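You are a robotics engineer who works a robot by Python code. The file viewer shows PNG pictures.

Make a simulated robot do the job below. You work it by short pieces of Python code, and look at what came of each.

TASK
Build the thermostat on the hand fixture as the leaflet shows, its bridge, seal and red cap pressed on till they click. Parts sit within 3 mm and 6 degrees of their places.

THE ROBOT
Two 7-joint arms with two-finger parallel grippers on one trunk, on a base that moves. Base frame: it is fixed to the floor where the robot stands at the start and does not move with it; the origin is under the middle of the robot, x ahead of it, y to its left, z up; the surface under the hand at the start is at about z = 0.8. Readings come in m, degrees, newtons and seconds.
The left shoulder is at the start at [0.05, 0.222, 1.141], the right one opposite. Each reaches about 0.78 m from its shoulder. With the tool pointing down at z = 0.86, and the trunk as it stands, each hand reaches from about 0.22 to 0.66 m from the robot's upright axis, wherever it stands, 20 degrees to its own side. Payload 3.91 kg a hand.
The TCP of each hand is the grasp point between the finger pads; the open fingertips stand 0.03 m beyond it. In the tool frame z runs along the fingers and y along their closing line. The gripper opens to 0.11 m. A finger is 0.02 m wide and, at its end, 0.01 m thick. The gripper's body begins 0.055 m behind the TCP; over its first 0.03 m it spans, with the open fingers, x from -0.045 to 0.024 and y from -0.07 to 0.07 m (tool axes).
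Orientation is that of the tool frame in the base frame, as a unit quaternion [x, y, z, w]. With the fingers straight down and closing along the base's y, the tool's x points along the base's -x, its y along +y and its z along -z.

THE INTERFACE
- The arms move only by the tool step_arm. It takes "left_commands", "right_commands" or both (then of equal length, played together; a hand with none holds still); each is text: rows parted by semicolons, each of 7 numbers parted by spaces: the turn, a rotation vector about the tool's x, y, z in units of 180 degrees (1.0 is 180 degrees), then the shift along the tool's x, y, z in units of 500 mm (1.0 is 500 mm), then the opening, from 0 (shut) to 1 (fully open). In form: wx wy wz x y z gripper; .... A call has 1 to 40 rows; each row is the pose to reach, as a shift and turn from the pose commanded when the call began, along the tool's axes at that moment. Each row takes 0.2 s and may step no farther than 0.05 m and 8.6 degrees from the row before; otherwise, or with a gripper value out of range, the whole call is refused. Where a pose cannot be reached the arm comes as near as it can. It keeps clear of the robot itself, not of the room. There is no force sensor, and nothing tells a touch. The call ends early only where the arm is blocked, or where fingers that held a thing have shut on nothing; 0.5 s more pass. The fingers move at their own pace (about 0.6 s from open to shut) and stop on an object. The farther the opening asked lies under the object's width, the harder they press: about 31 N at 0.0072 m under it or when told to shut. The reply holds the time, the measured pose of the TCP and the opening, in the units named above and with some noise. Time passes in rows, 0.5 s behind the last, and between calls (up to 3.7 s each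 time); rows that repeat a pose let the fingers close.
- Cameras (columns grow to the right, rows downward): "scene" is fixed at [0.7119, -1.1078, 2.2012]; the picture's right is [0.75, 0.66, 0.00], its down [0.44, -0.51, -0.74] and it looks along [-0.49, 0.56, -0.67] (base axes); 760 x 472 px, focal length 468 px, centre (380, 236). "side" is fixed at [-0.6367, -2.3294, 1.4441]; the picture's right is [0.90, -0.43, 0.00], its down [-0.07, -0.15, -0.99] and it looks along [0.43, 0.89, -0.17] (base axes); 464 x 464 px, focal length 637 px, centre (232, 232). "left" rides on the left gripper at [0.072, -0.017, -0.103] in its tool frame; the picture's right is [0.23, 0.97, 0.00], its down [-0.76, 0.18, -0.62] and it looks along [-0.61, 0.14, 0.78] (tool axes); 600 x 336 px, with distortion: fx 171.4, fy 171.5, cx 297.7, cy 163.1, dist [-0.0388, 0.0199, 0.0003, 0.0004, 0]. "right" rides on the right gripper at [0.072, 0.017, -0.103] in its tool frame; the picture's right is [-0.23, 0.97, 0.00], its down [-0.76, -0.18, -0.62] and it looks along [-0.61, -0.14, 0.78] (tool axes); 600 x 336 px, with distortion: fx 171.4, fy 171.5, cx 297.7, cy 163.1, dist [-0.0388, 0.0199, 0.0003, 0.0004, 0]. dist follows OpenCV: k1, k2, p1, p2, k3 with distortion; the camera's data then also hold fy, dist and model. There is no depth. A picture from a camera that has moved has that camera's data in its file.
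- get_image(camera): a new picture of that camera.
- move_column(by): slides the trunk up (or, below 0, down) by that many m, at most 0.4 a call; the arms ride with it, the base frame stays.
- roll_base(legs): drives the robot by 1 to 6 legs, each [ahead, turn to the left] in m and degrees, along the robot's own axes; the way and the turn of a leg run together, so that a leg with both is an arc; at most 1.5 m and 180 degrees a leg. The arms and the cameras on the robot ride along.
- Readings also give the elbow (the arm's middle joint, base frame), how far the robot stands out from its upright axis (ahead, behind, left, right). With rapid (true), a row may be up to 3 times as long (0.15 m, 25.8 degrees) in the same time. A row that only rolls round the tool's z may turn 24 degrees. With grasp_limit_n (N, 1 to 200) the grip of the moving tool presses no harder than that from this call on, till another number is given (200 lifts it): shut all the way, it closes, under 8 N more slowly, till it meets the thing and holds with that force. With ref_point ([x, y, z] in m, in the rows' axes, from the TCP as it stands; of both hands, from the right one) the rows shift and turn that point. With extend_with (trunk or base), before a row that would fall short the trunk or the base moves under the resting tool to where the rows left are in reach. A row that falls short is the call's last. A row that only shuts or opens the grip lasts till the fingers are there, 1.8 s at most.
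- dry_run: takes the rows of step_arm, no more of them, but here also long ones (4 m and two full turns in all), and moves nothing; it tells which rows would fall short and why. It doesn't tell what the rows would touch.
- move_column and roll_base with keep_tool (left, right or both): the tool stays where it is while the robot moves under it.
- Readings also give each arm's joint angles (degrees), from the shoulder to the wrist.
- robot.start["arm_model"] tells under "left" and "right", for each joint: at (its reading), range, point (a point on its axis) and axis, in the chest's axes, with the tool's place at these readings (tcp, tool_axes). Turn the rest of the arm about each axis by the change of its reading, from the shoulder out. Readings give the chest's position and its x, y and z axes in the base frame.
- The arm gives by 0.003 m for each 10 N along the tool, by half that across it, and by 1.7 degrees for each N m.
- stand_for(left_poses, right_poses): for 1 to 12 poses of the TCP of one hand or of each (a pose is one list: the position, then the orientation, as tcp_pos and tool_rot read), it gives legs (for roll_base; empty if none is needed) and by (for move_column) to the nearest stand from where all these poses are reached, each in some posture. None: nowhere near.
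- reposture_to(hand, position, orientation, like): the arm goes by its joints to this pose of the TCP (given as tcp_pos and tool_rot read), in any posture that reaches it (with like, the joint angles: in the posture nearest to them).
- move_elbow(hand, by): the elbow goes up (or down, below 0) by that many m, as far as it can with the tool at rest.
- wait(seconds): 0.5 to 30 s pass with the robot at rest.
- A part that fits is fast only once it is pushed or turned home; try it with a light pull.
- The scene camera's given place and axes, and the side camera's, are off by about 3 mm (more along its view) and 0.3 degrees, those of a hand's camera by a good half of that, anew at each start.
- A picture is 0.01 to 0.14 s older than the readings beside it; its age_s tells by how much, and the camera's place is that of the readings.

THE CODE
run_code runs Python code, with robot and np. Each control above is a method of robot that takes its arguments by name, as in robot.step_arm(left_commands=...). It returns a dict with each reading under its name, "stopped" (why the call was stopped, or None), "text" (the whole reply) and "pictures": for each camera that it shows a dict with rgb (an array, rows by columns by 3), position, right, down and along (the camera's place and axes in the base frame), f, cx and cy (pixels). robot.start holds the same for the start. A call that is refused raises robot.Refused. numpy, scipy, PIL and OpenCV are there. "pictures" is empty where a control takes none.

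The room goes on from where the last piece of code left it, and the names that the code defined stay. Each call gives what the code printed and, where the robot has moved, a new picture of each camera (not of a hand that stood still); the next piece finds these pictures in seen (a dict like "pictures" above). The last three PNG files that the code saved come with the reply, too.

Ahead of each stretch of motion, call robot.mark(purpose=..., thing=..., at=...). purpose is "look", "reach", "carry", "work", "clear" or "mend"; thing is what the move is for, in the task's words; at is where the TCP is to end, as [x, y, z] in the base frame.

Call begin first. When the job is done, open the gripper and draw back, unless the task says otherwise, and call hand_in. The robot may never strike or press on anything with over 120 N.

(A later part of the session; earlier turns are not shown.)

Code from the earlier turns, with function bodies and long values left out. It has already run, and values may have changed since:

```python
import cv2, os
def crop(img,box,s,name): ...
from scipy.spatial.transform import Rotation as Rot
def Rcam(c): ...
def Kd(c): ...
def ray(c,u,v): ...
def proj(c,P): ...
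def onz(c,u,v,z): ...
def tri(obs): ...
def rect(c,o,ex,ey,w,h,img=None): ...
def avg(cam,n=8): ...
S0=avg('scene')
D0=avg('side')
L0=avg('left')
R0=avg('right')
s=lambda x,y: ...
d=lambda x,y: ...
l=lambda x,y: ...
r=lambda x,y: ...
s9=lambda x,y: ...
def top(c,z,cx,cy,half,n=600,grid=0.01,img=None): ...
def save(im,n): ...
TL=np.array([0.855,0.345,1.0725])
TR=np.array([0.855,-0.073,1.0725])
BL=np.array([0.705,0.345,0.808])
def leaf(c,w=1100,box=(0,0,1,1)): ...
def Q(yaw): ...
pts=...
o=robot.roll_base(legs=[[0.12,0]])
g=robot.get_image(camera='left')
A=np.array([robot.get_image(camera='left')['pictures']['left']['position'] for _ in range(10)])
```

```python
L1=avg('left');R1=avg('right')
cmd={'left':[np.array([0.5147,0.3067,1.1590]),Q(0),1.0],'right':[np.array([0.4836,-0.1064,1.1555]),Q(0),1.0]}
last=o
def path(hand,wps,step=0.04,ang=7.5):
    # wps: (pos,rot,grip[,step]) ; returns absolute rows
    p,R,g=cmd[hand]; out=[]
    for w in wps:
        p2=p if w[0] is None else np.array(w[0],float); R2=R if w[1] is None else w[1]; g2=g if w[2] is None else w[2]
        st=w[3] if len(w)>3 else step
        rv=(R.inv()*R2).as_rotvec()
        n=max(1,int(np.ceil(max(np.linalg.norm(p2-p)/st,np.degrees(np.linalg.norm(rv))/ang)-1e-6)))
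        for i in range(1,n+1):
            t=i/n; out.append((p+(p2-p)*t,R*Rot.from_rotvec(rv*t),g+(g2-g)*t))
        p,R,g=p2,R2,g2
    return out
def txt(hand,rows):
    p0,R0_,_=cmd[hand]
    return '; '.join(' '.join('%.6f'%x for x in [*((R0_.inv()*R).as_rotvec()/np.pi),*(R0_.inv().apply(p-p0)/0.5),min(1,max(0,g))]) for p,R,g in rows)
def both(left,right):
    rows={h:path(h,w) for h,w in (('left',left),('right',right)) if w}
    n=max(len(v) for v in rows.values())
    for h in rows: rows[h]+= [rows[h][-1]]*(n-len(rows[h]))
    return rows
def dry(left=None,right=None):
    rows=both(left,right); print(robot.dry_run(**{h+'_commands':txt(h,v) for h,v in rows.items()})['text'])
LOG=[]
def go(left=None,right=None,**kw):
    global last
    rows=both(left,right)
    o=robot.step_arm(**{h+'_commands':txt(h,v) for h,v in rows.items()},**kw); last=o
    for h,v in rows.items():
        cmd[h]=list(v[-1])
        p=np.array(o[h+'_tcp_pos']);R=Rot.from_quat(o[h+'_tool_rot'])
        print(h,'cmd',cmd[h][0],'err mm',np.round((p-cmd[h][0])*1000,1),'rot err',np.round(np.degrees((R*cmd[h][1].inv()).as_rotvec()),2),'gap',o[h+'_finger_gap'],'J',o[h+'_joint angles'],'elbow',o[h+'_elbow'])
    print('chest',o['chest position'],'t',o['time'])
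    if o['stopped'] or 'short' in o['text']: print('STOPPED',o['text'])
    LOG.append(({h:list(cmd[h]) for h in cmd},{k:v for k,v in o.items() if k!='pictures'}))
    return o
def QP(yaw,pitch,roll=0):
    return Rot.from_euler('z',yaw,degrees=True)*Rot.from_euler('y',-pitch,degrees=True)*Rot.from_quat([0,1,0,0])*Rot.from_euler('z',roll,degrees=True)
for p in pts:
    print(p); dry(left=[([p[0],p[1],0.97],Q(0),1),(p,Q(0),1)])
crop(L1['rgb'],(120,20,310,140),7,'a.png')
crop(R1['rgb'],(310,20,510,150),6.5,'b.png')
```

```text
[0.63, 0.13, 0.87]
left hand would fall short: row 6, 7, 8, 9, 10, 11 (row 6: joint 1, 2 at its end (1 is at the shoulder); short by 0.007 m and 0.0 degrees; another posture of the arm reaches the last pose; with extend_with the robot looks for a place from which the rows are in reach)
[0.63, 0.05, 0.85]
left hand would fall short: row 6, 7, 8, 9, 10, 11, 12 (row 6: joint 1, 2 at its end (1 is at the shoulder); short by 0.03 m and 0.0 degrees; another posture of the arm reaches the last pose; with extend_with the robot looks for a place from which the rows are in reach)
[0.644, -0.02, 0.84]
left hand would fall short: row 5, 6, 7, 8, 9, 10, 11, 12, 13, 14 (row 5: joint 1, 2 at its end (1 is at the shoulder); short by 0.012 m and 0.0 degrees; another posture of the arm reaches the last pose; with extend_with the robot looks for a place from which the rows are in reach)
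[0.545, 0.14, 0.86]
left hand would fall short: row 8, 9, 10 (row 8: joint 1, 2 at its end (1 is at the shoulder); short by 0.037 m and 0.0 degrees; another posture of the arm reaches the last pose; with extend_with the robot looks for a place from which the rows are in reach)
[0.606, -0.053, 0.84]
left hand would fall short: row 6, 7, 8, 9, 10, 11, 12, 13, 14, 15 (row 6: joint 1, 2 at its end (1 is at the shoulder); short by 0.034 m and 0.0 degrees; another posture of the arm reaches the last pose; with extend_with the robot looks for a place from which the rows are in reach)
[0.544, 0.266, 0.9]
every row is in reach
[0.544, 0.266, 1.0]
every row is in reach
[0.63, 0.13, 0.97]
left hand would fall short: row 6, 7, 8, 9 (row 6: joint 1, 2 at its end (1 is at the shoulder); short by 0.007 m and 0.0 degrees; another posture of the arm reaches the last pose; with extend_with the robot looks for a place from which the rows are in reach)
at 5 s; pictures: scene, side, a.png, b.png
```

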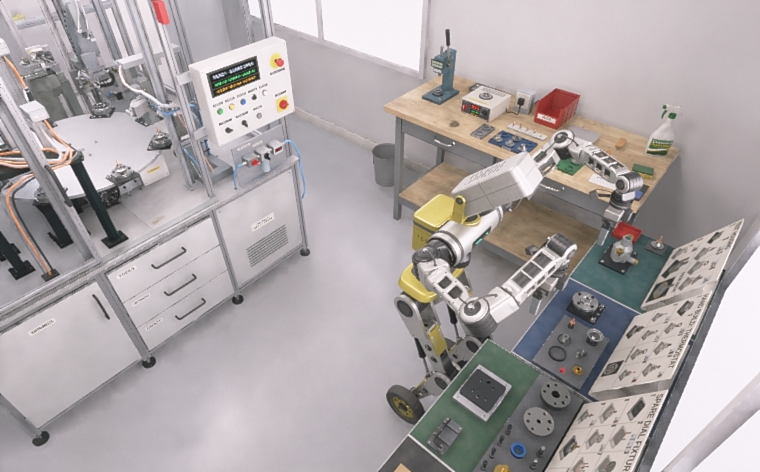

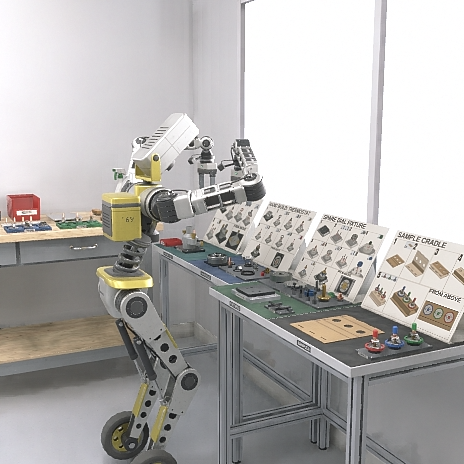

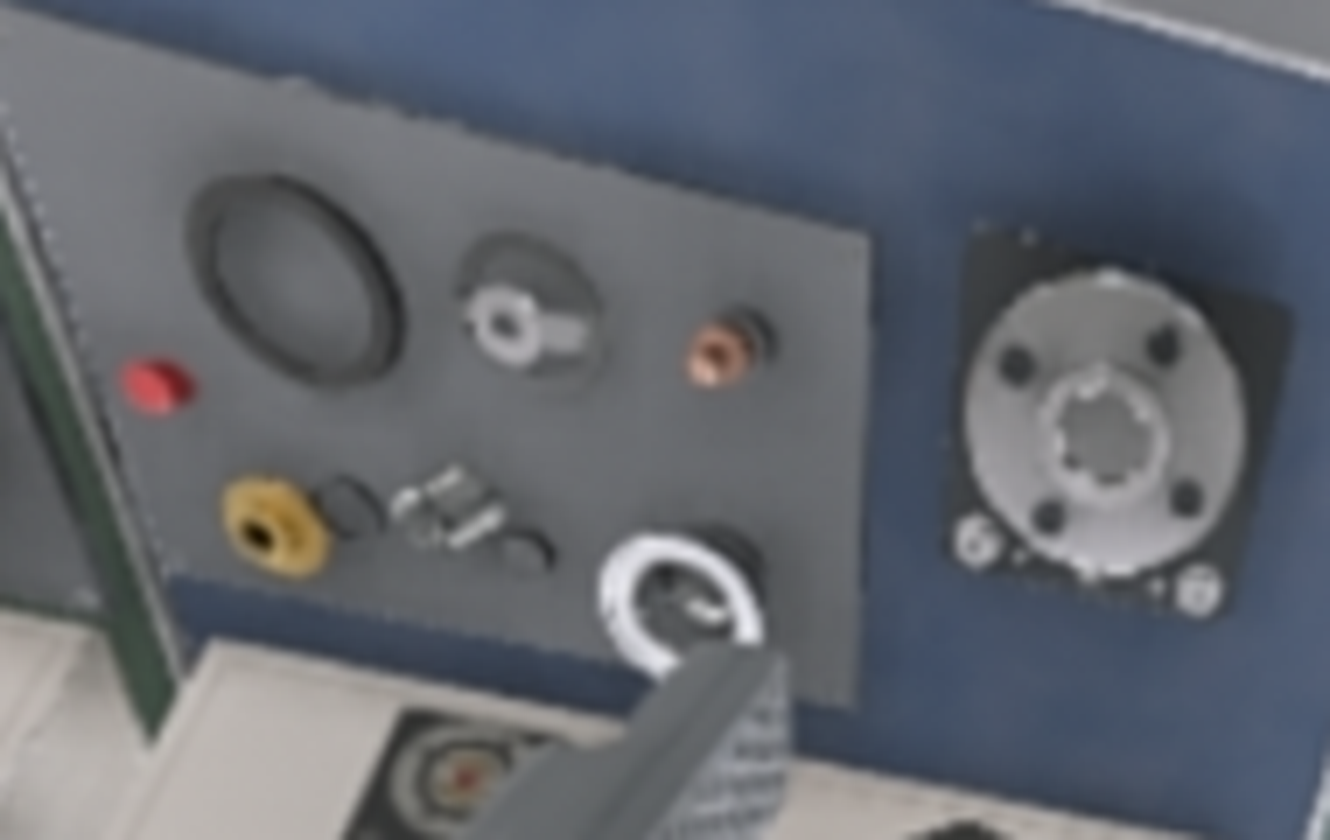

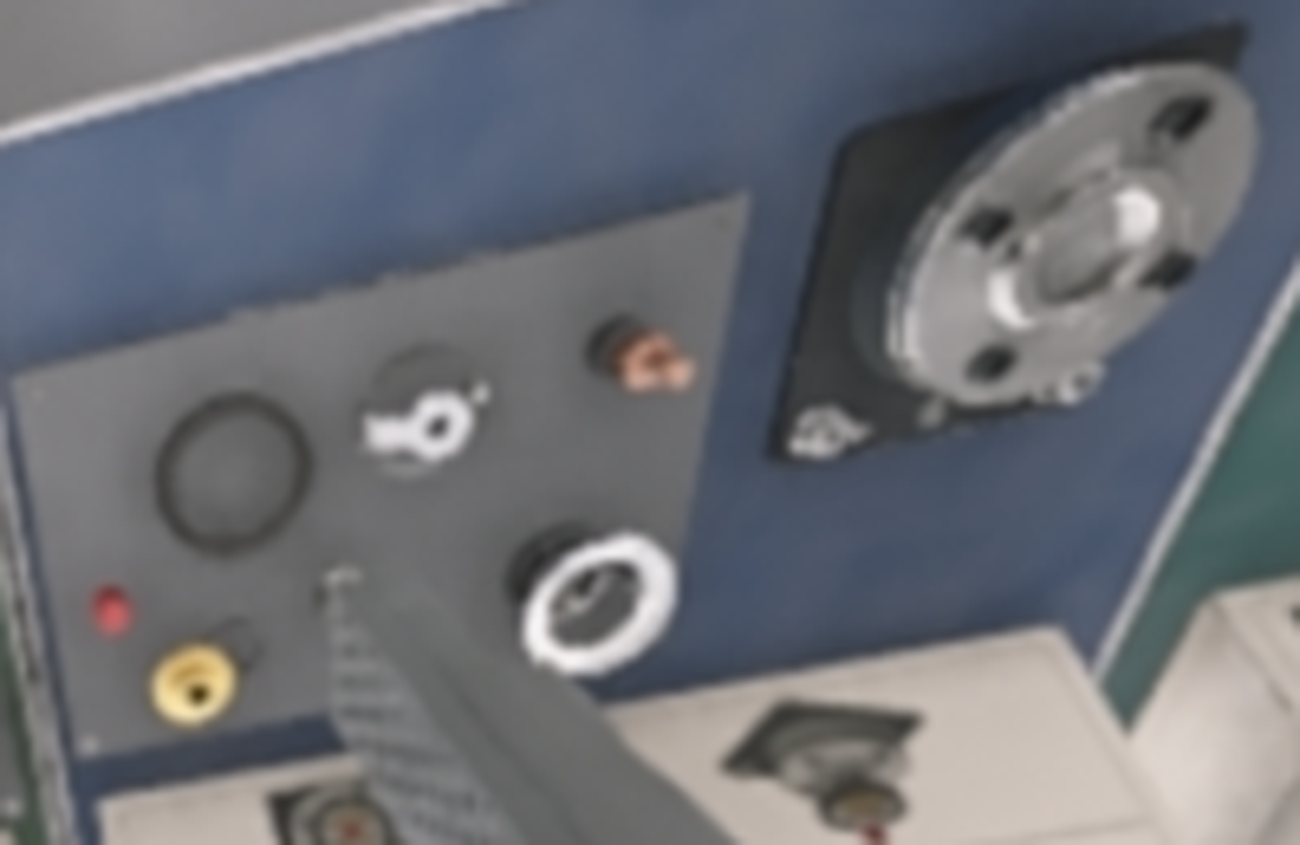

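```python
from scipy.optimize import least_squares
AM=robot.start['arm_model']
CH=np.array([0.0942,0.0,1.141])
def fk(hand,q,full=False,ch=None):
    m=AM[hand]; R=np.eye(3); t=np.zeros(3); pts_=[]
    for i in range(7):
        a=np.array(m['axis'][i]);a=a/np.linalg.norm(a);p=np.array(m['point'][i])
        pts_.append(R@p+t)
        Ri=Rot.from_rotvec(a*np.radians(q[i]-m['at'][i])).as_matrix()
        t=t+R@(p-Ri@p); R=R@Ri
    c=CH if ch is None else ch
    P_=R@np.array(m['tcp'])+t+c; RR=Rot.from_matrix(R@np.array(m['tool_axes']).T)
    return (P_,RR,np.array(pts_)+c) if full else (P_,RR)
def ik(hand,p,R,q0,w=1e-5):
    rg=np.array(AM[hand]['range'])
    def f(q):
        P_,RR=fk(hand,q); return np.r_[(P_-p),0.2*(RR*R.inv()).as_rotvec(),w*(q-q0)]
    s_=least_squares(f,np.clip(q0,rg[:,0]+1,rg[:,1]-1),bounds=(rg[:,0],rg[:,1])); return s_.x,np.linalg.norm(s_.fun[:6])
for q0 in ([80,30,69,70,71,90,100],[80,30,69,70,-109,-90,-80],[80,30,69,70,109,-90,80],[80,30,-69,70,-71,90,-100],[80,30,-69,70,109,-90,80]):
    q,e=ik('left',np.array([0.58,0.1,0.93]),Q(0),np.array(q0,float)); print(np.round(q),round(e,4),fk('left',q,1)[2][3])
```

```text
[108. -23. 147.  53.  47.  82. 169.] 0.0824 [0.4137 0.1159 1.2123]
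[ 108.  -23.  147.   52. -133.  -82.  -11.] 0.0824 [0.4137 0.1159 1.2122]
[  60.   17.  -49.   87.   56. -115.   51.] 0.0 [0.4007 0.2968 1.0082]
[  84.   27.  -85.   87.  -96.   92. -120.] 0.0 [0.4175 0.3386 1.1134]
[ 84.  27. -85.  87.  84. -92.  60.] 0.0 [0.4175 0.3386 1.1134]
at 5 s; pictures: none, as the robot has not moved
```

```python
qs=np.array(last['left_joint angles'])
pl=np.array([0.655,0.15,1.01]);Rl=QP(-8,38)
q,e=ik('left',pl,Rl,np.array([84,40,-85,87,84,-92,60.]));print(q,e,fk('left',q,1)[2][3])
for t in np.linspace(0,1,11):
    P_,RR,pp=fk('left',qs+(q-qs)*t,1); print(round(t,1),P_,RR.apply([0,0,1]),pp[3])
for p in pts:
    q2,e=ik('left',np.array(p),Q(0),np.array([84,27,-85,87,84,-92,60.])); print(p,np.round(q2),round(e,4))
def camof(hand,p,R):
    sg=1 if hand=='left' else -1
    c=dict(L0 if hand=='left' else R0)
    c['position']=np.array(p)+R.apply([0.072,-0.017*sg,-0.103])
    c['right']=R.apply([0.227*sg,0.9739,0]);c['down']=R.apply([-0.7612,0.1774*sg,-0.6238]);c['along']=R.apply([-0.6075,0.1416*sg,0.7816]);return c
c=camof('left',pl,Rl);print(c['position'],proj(c,[TL,TR,BL,BL+TR-TL]))
```

```text
[ 87.397   41.7037 -83.1144 102.1076  58.485  -72.5124  55.6172] 1.4978168244666539e-06 [0.3795 0.4054 1.1327]
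0.0 [0.5148 0.3066 1.1578] [-0.001  -0.0002 -1.    ] [0.254  0.4284 1.3266]
0.1 [0.5034 0.3911 1.1548] [ 0.1013  0.0107 -0.9948] [0.2073 0.4621 1.3066]
0.2 [0.487  0.4547 1.1305] [ 0.1685  0.0011 -0.9857] [0.172  0.489  1.2716]
0.3 [0.4777 0.4911 1.0889] [ 0.2125 -0.0289 -0.9767] [0.1528 0.5079 1.2266]
0.4 [0.4835 0.4976 1.0398] [ 0.2435 -0.0718 -0.9672] [0.1521 0.5181 1.1783]
0.5 [0.5057 0.4756 0.9951] [ 0.2693 -0.1153 -0.9561] [0.1699 0.5193 1.1338]
0.6 [0.5402 0.4298 0.9643] [ 0.2978 -0.1471 -0.9432] [0.2033 0.5117 1.0997]
0.7 [0.579  0.3667 0.9524] [ 0.3388 -0.1585 -0.9274] [0.2475 0.4956 1.081 ]
0.8 [0.6142 0.2942 0.9592] [ 0.402  -0.1477 -0.9037] [0.296  0.4718 1.0804]
0.9 [0.6402 0.2197 0.9804] [ 0.4932 -0.1198 -0.8616] [0.3421 0.4413 1.0984]
1.0 [0.655 0.15  1.01 ] [ 0.6097 -0.0857 -0.788 ] [0.3795 0.4054 1.1327]
[0.63, 0.13, 0.87] [ 79.  24. -87.  71.  81. -85.  47.] 0.0
[0.63, 0.05, 0.85] [ 78.  11. -89.  61.  80. -83.  51.] 0.0
[0.644, -0.02, 0.84] [ 77.  -6. -89.  38.  80. -82.  45.] 0.0
[0.545, 0.14, 0.86] [ 76.  36. -89.  97.  78. -84.  61.] 0.0
[0.606, -0.053, 0.84] [ 76.  -6. -90.  49.  79. -82.  56.] 0.0
[0.544, 0.266, 0.9] [ 80.  55. -86. 100.  83. -87.  45.] 0.0
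[0.544, 0.266, 1.0] [  89.   55.  -80.  101.   91. -100.   46.] 0.0
[0.63, 0.13, 0.97] [ 88.  25. -83.  73.  87. -95.  48.] 0.0
[0.5337 0.1499 1.0468] [[394.7136 234.5811]
 [166.2452 201.2451]
 [462.2629  43.0486]
 [149.4581  -5.6584]]
at 5 s; pictures: none, as the robot has not moved
```

```python
pl=np.array([0.665,0.15,1.01]);Rl=QP(-10,38)
robot.mark(purpose="look",thing="leaflet",at=list(pl))
o=robot.reposture_to(hand='left',position=list(pl),orientation=list(Rl.as_quat()),like=[87,41,-83,100,58,-72,55]);last=o
print(o['text']); cmd['left']=[pl,Rl,1.0]
L2=avg('left',12)
save(leaf(L2,1400),'a.png')
```

```text
time: 9.2
left_tcp_pos: [0.6647, 0.1499, 1.01]
left_tool_rot: [0.082, 0.942, -0.027, 0.324]
left_finger_gap: 0.1098
left_joint angles: [88.9, 41.0, -84.4, 99.2, 60.7, -70.3, 52.2]
left_elbow: [0.3816, 0.4017, 1.1359]
right_tcp_pos: [0.4843, -0.1066, 1.1557]
right_tool_rot: [0.0, 1.0, 0.0, -0.001]
right_finger_gap: 0.11
right_joint angles: [105.1, 29.1, -68.6, 98.0, -71.1, 115.7, -104.2]
right_elbow: [0.4013, -0.3526, 1.2152]
trunk travel left (down, up): [-0.383, 0.099]
robot x, y, heading: [0.0948, 0.0035, -0.2]
stands out: [0.608, 0.293, 0.466, 0.419]
chest position: [0.094, 0.0003, 1.138]
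chest axes: [[1.0, 0.0, -0.0003], [0.0, 1.0, 0.0001], [0.0003, -0.0001, 1.0]]
at 9 s; pictures: scene, left, side, a.png
```

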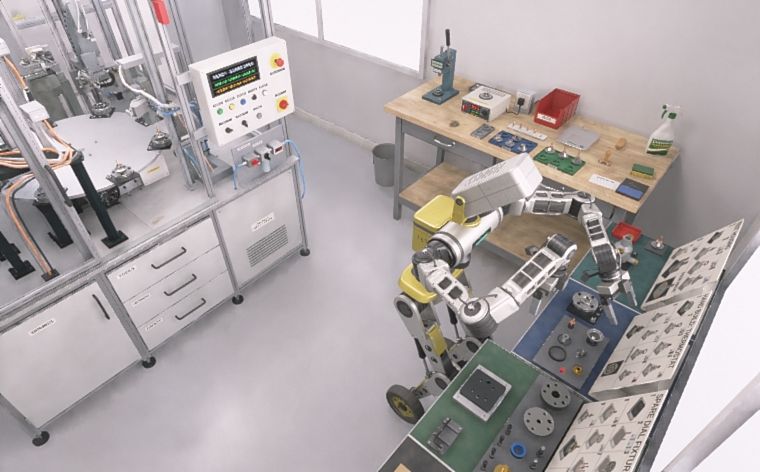

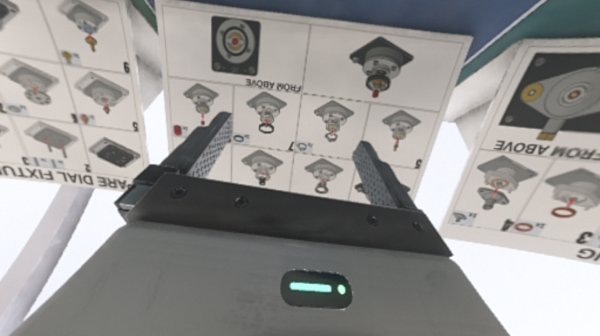

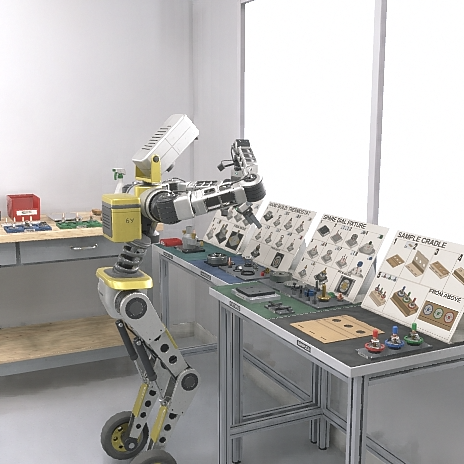

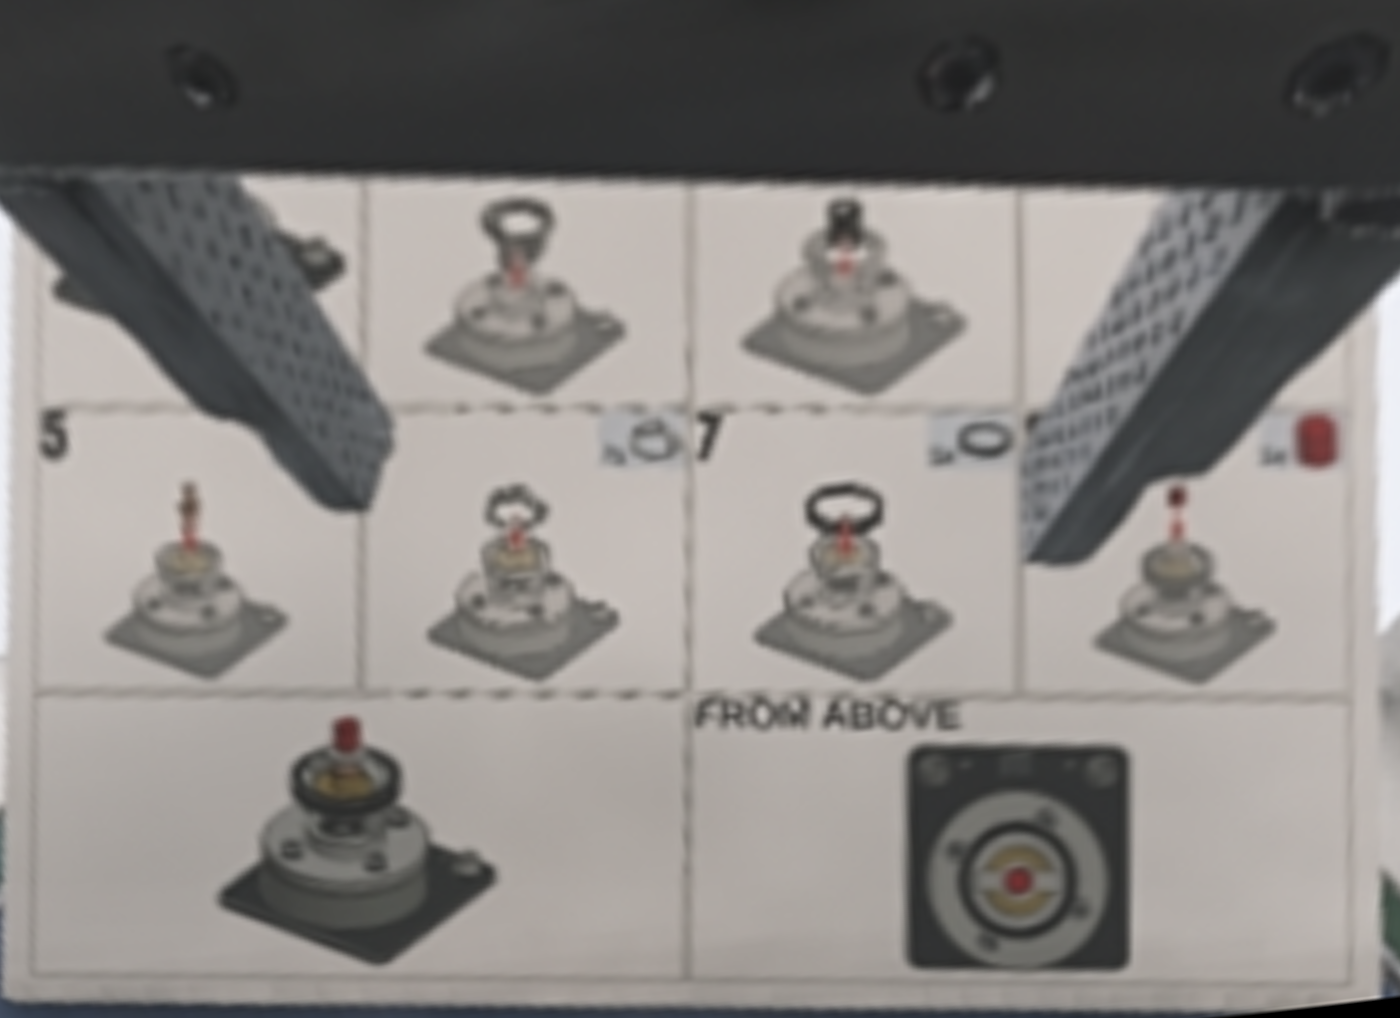

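```python
def sharp(c,a=1.2,s_=1.0):
    c=dict(c);f=c['rgb'].astype(np.float32);c['rgb']=np.clip(f+a*(f-cv2.GaussianBlur(f,(0,0),s_)),0,255).astype(np.uint8);return c
def gam(im,g=0.7): return (255*(im/255.)**g).astype(np.uint8)
c=sharp(L2)
save(gam(leaf(c,1400,(0.27,0.17,0.72,0.42)),1),'a.png')
save(gam(leaf(c,1500,(0.05,0.40,0.98,0.68)),1),'b.png')
save(gam(np.hstack([leaf(c,750,(0.14,0.68,0.36,0.97))[:700],leaf(c,750,(0.62,0.68,0.84,0.97))[:700]])),'c.png')
```

```text
at 9 s; pictures: a.png, b.png, c.png
```

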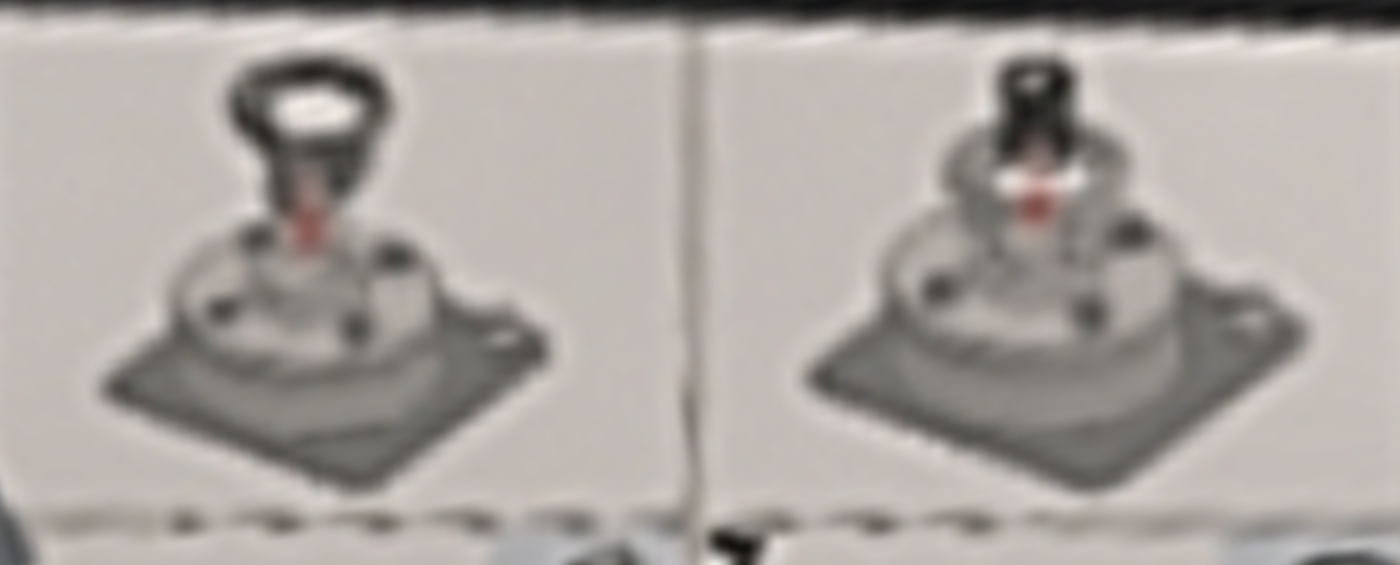

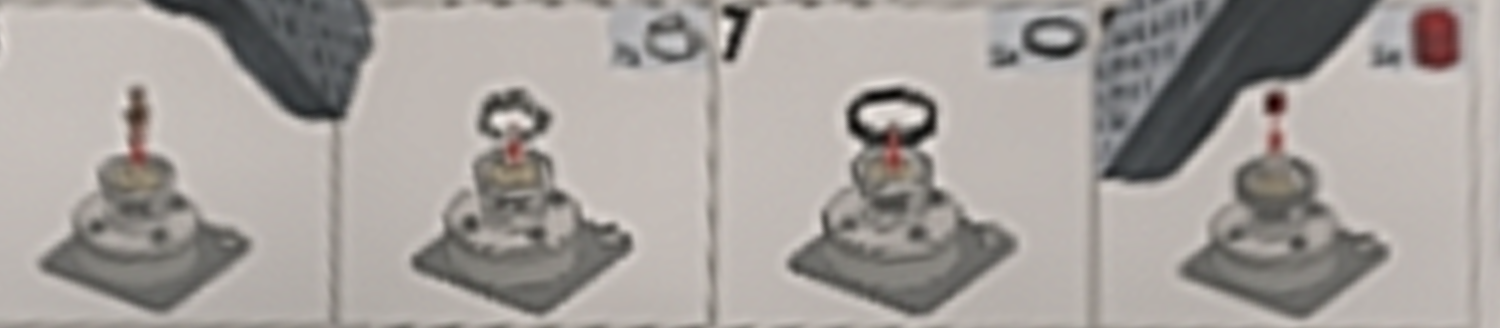

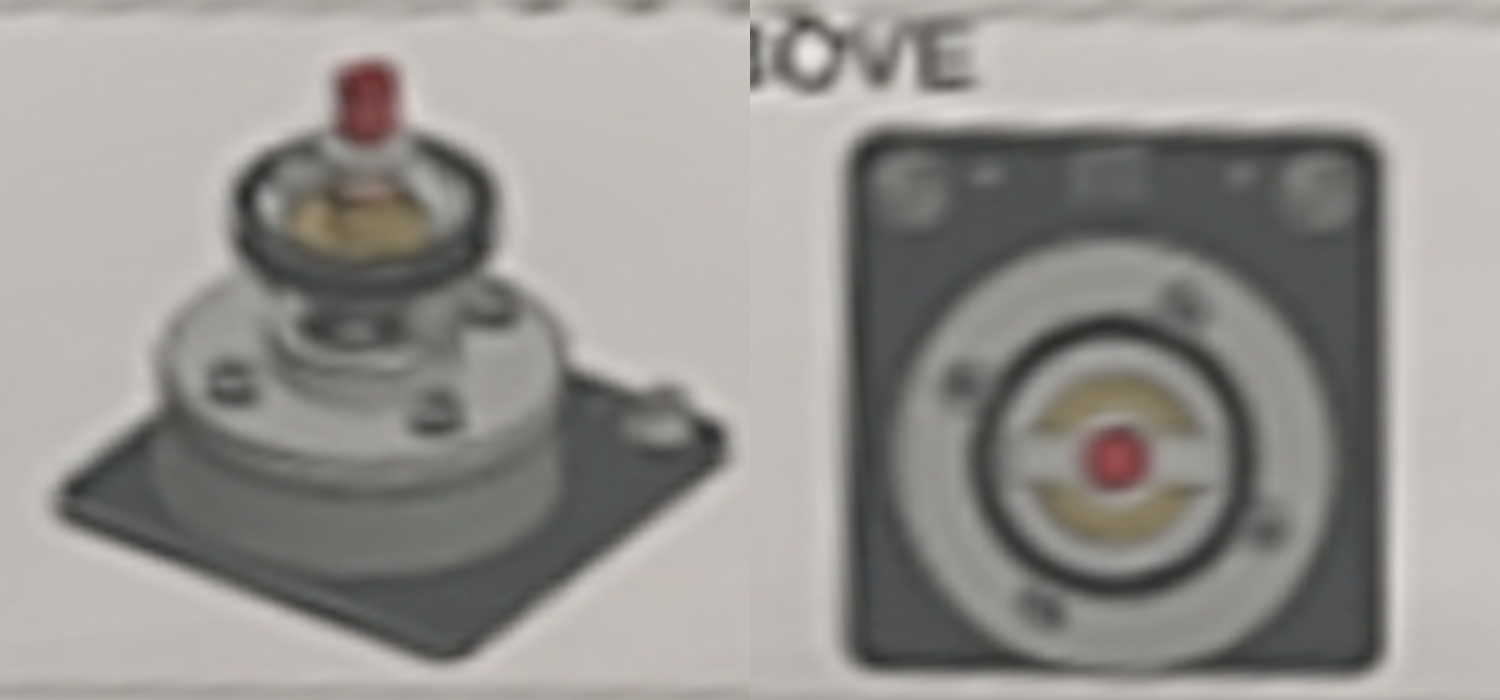

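```python
robot.mark(purpose="reach",thing="thermostat frame",at=[0.60,0.125,0.905])
o=go(left=[([0.60,0.125,0.905],Q(0),1.0)])
L3=avg('left',12)
def up(c,box,s,name,g=0.8,sh=1.0):
    x0,y0,x1,y1=box; im=gam(sharp(c,sh)['rgb'],g)[y0:y1,x0:x1]
    im=cv2.resize(im,None,fx=s,fy=s,interpolation=cv2.INTER_CUBIC)
    if name: save(im,name)
    return im
up(L3,(130,0,360,130),6,'a.png')
up(L3,(330,0,530,100),6,'b.png')
```

```text
left cmd [0.6   0.125 0.905] err mm [ 0.4 -1.2 -0.3] rot err [-0.11 -0.   -0.  ] gap 0.1098 J [81.8, 28.1, -85.6, 82.0, 82.8, -89.4, 53.7] elbow [0.4131, 0.3447, 1.1012]
chest [0.0938, 0.0004, 1.138] t 10.9
at 11 s; pictures: scene, left, side, a.png, b.png
```

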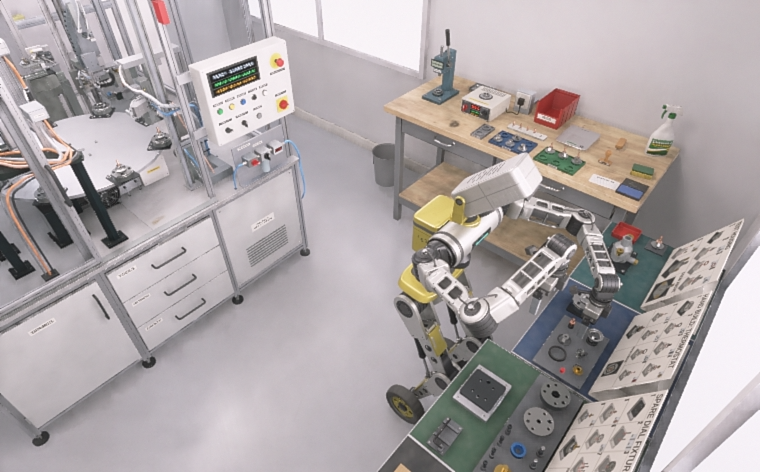

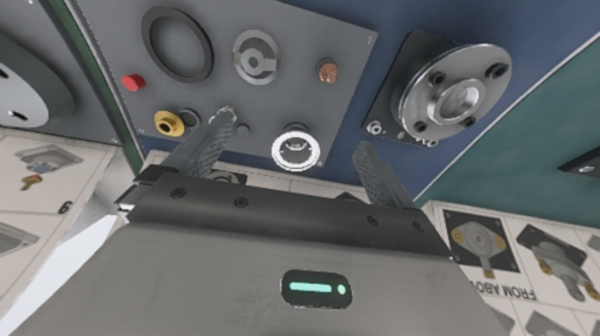

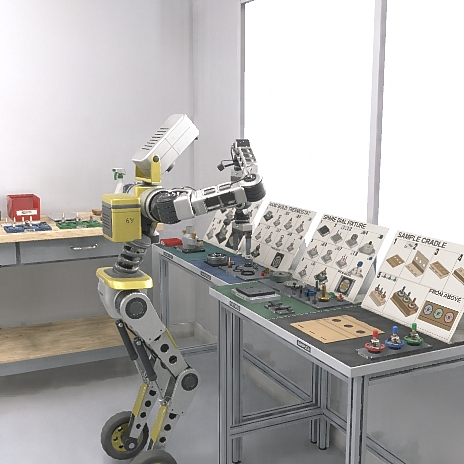

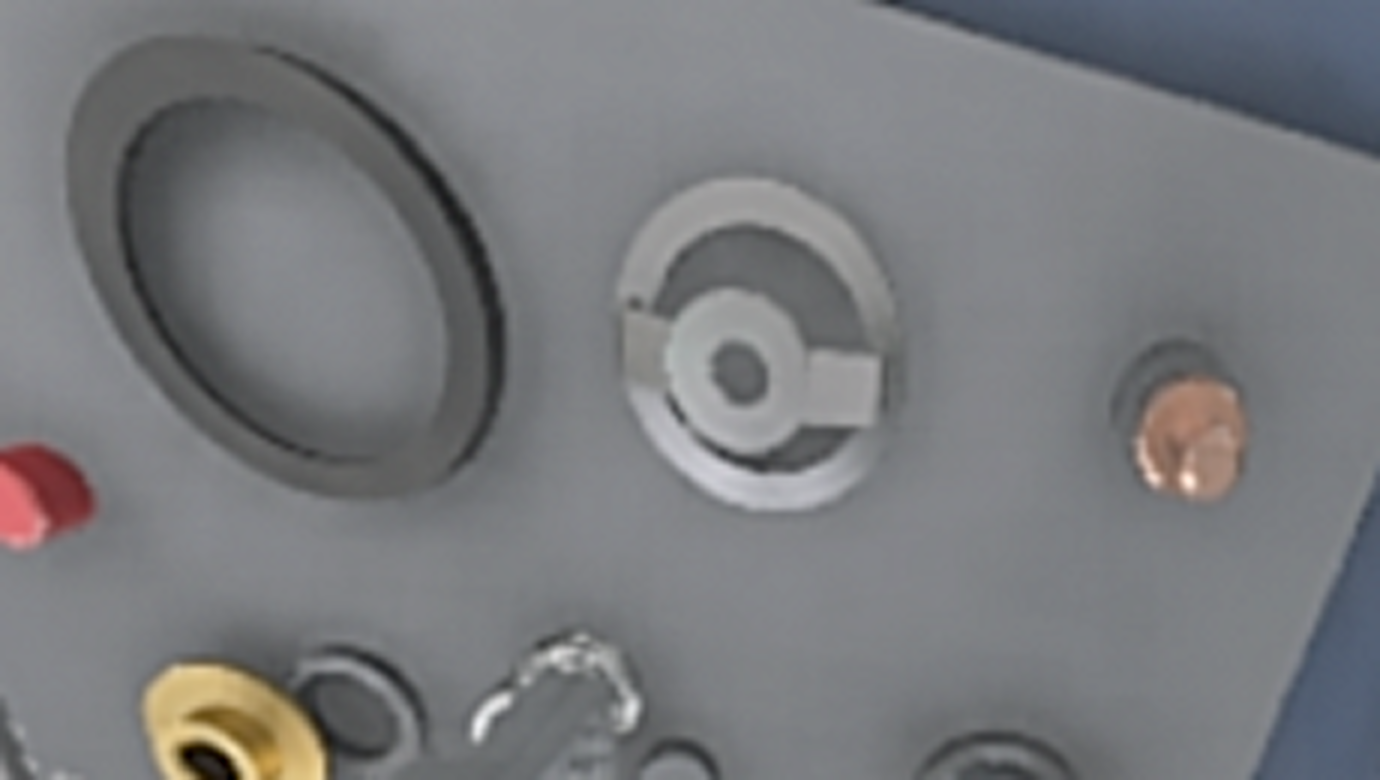

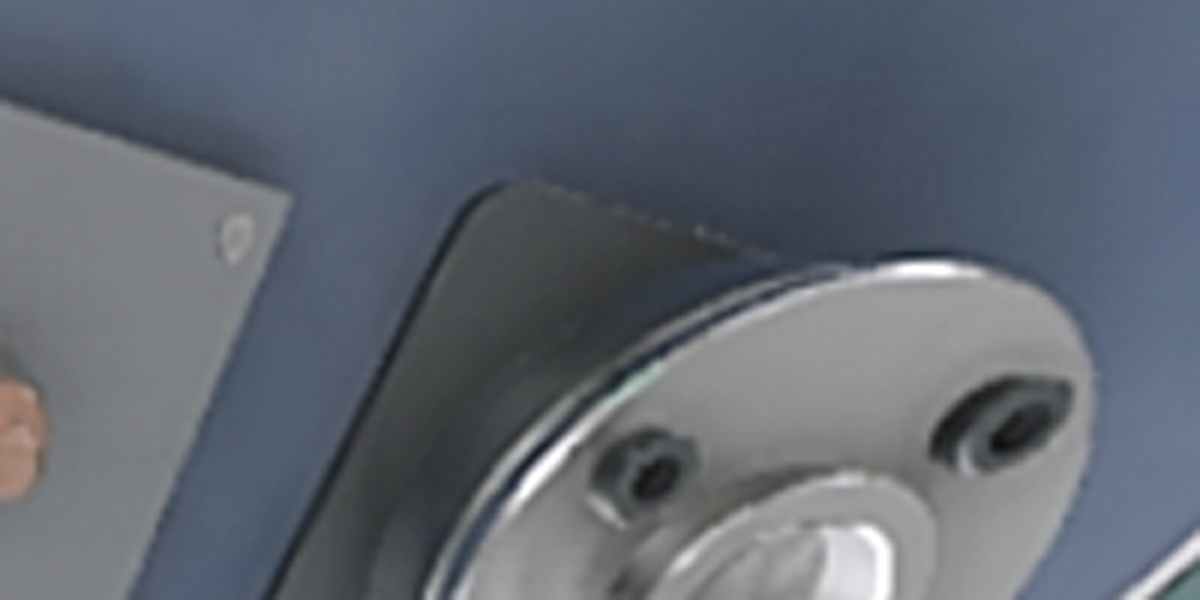

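```python
up(L3,(255,110,335,185),12,'a.png')
up(L3,(115,65,260,150),9,'b.png')
up(L3,(385,30,525,155),8,'c.png')
```

```text
at 11 s; pictures: a.png, b.png, c.png
```

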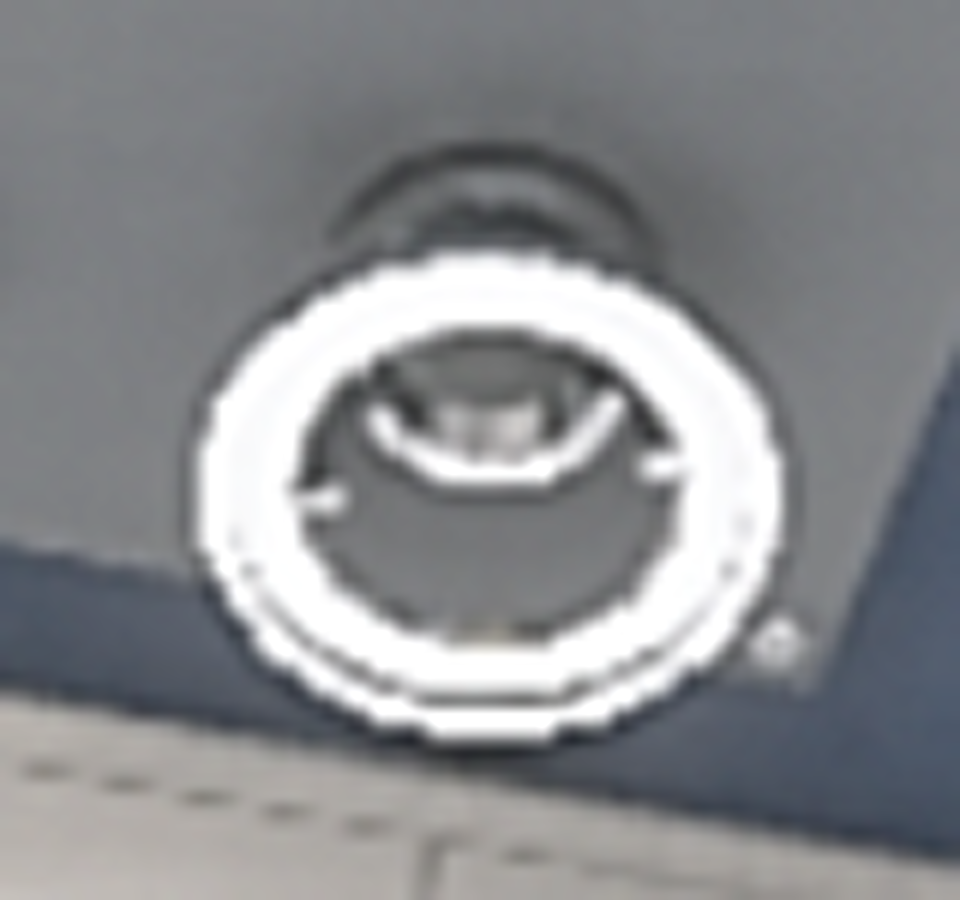

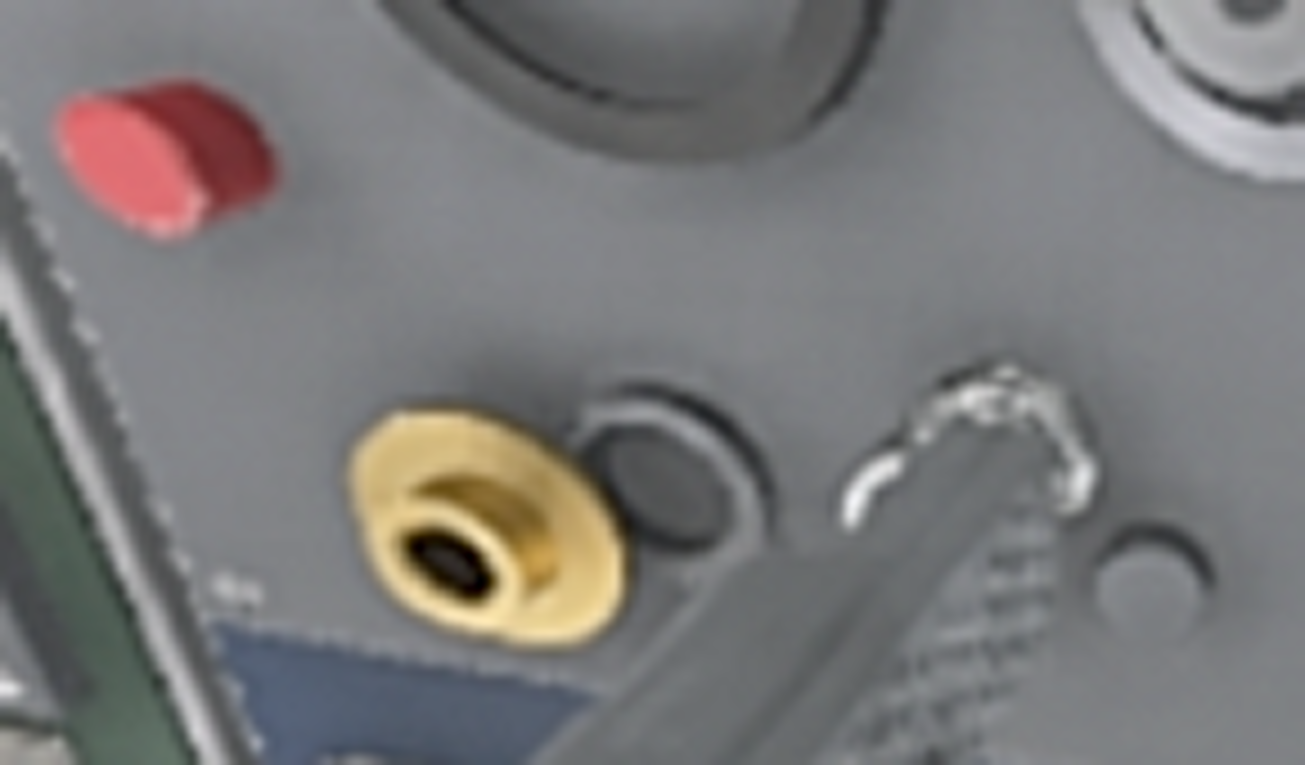

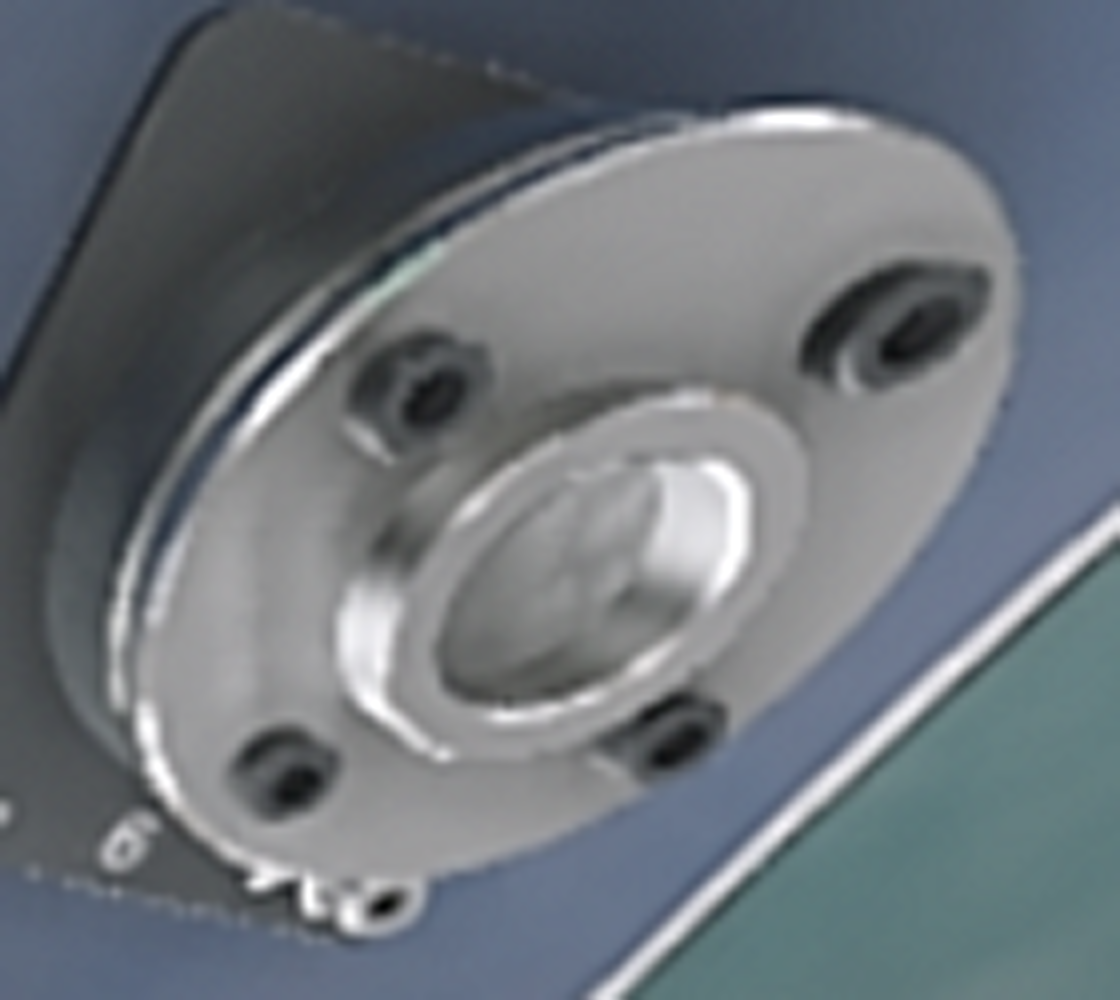

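```python
for n,c in dict(L0=L0,L1=L1,L2=L2,L3=L3,R0=R0,R1=R1).items(): print(n,c['position'],c['right'],c['down'],c['along'])
print(seen['left']['position'] if 'left' in seen else None, o['pictures'].keys(), o['pictures']['left']['position'])
print(robot.get_image(camera='left')['pictures']['left']['position'],robot.get_image(camera='right')['pictures']['right']['position'])
print(Rl.inv().apply(L2['position']-pl), Rl.inv().apply([L2['right'],L2['down'],L2['along']]))
print([m for m in dir(robot) if not m.startswith('_')])
```

```text
L0 [0.3485 0.2912 1.262 ] [-0.2266  0.974   0.    ] [0.7612 0.177  0.624 ] [ 0.6077  0.1414 -0.7815]
L1 [0.442  0.2902 1.2621] [-0.2267  0.9739 -0.0011] [0.7603 0.1776 0.6248] [ 0.6087  0.1408 -0.7808]
L2 [0.543  0.1537 1.0469] [-0.0102  0.9905 -0.1371] [0.244  0.1354 0.9603] [ 0.9697 -0.0237 -0.243 ]
L3 [0.5276 0.1085 1.01  ] [-0.228   0.9736 -0.0028] [0.7615 0.1802 0.6226] [ 0.6067  0.1399 -0.7825]
R0 [ 0.3169 -0.0893  1.2582] [ 0.2276  0.9738 -0.0007] [ 0.7615 -0.1775  0.6234] [ 0.607  -0.1424 -0.7819]
R1 [ 0.4105 -0.0892  1.2585] [0.2292 0.9734 0.0008] [ 0.7612 -0.1797  0.623 ] [ 0.6066 -0.1422 -0.7822]
Traceback (most recent call last):
  File "code14", line 3, in <module>
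    print(seen['left']['position'] if 'left' in seen else None, o['pictures'].keys(), o['pictures']['left']['position'])
                                                                                      ~~~~~~~~~~~~~^^^^^^^^
KeyError: 'left'
at 11 s; pictures: none, as the robot has not moved
```

```python
print(seen['left']['position'])
print(robot.get_image(camera='left')['pictures']['left']['position'],robot.get_image(camera='right')['pictures']['right']['position'])
print(Rl.inv().apply(L2['position']-pl), Rl.inv().apply([L2['right'],L2['down'],L2['along']]))
print([m for m in dir(robot) if not m.startswith('_')])
print(last['text'])
print(fk('left',last['left_joint angles'],ch=np.array(last['chest position']))[0])
save(np.hstack([top(sharp(L3),0.806,0.59,0.05,0.15,750,0.02),top(sharp(L1),0.806,0.59,0.05,0.15,750,0.02)]),'a.png')
save(np.hstack([top(sharp(R1),0.806,0.59,0.05,0.15,750,0.02),top(sharp(R0),0.806,0.59,0.05,0.15,750,0.02)]),'b.png')
```

```text
[0.5276 0.1085 1.01  ]
[0.5276 0.1085 1.01  ] [ 0.4105 -0.0892  1.2585]
[ 0.0725 -0.0175 -0.1034] [[ 0.2279  0.9737 -0.004 ]
 [-0.762   0.1757 -0.6233]
 [-0.6062  0.145   0.782 ]]
['Refused', 'start']
time: 10.9
left_tcp_pos: [0.6004, 0.1238, 0.9047]
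left_tool_rot: [0.0, 1.0, -0.001, 0.0]
left_finger_gap: 0.1098
left_joint angles: [81.8, 28.1, -85.6, 82.0, 82.8, -89.4, 53.7]
left_elbow: [0.4131, 0.3447, 1.1012]
right_tcp_pos: [0.484, -0.1064, 1.1558]
right_tool_rot: [0.0, 1.0, 0.0, 0.0]
right_finger_gap: 0.11
right_joint angles: [105.1, 29.1, -68.6, 98.1, -71.2, 115.7, -104.2]
right_elbow: [0.4013, -0.3526, 1.2152]
left joints allow a turn about the tool's z of: [220.0, -120.0]
trunk travel left (down, up): [-0.383, 0.099]
robot x, y, heading: [0.0947, 0.0035, -0.2]
stands out: [0.554, 0.293, 0.409, 0.419]
chest position: [0.0938, 0.0004, 1.138]
chest axes: [[1.0, 0.0, 0.0], [0.0, 1.0, 0.0], [0.0, 0.0, 1.0]]
[0.6    0.1246 0.9057]
at 11 s; pictures: a.png, b.png
```

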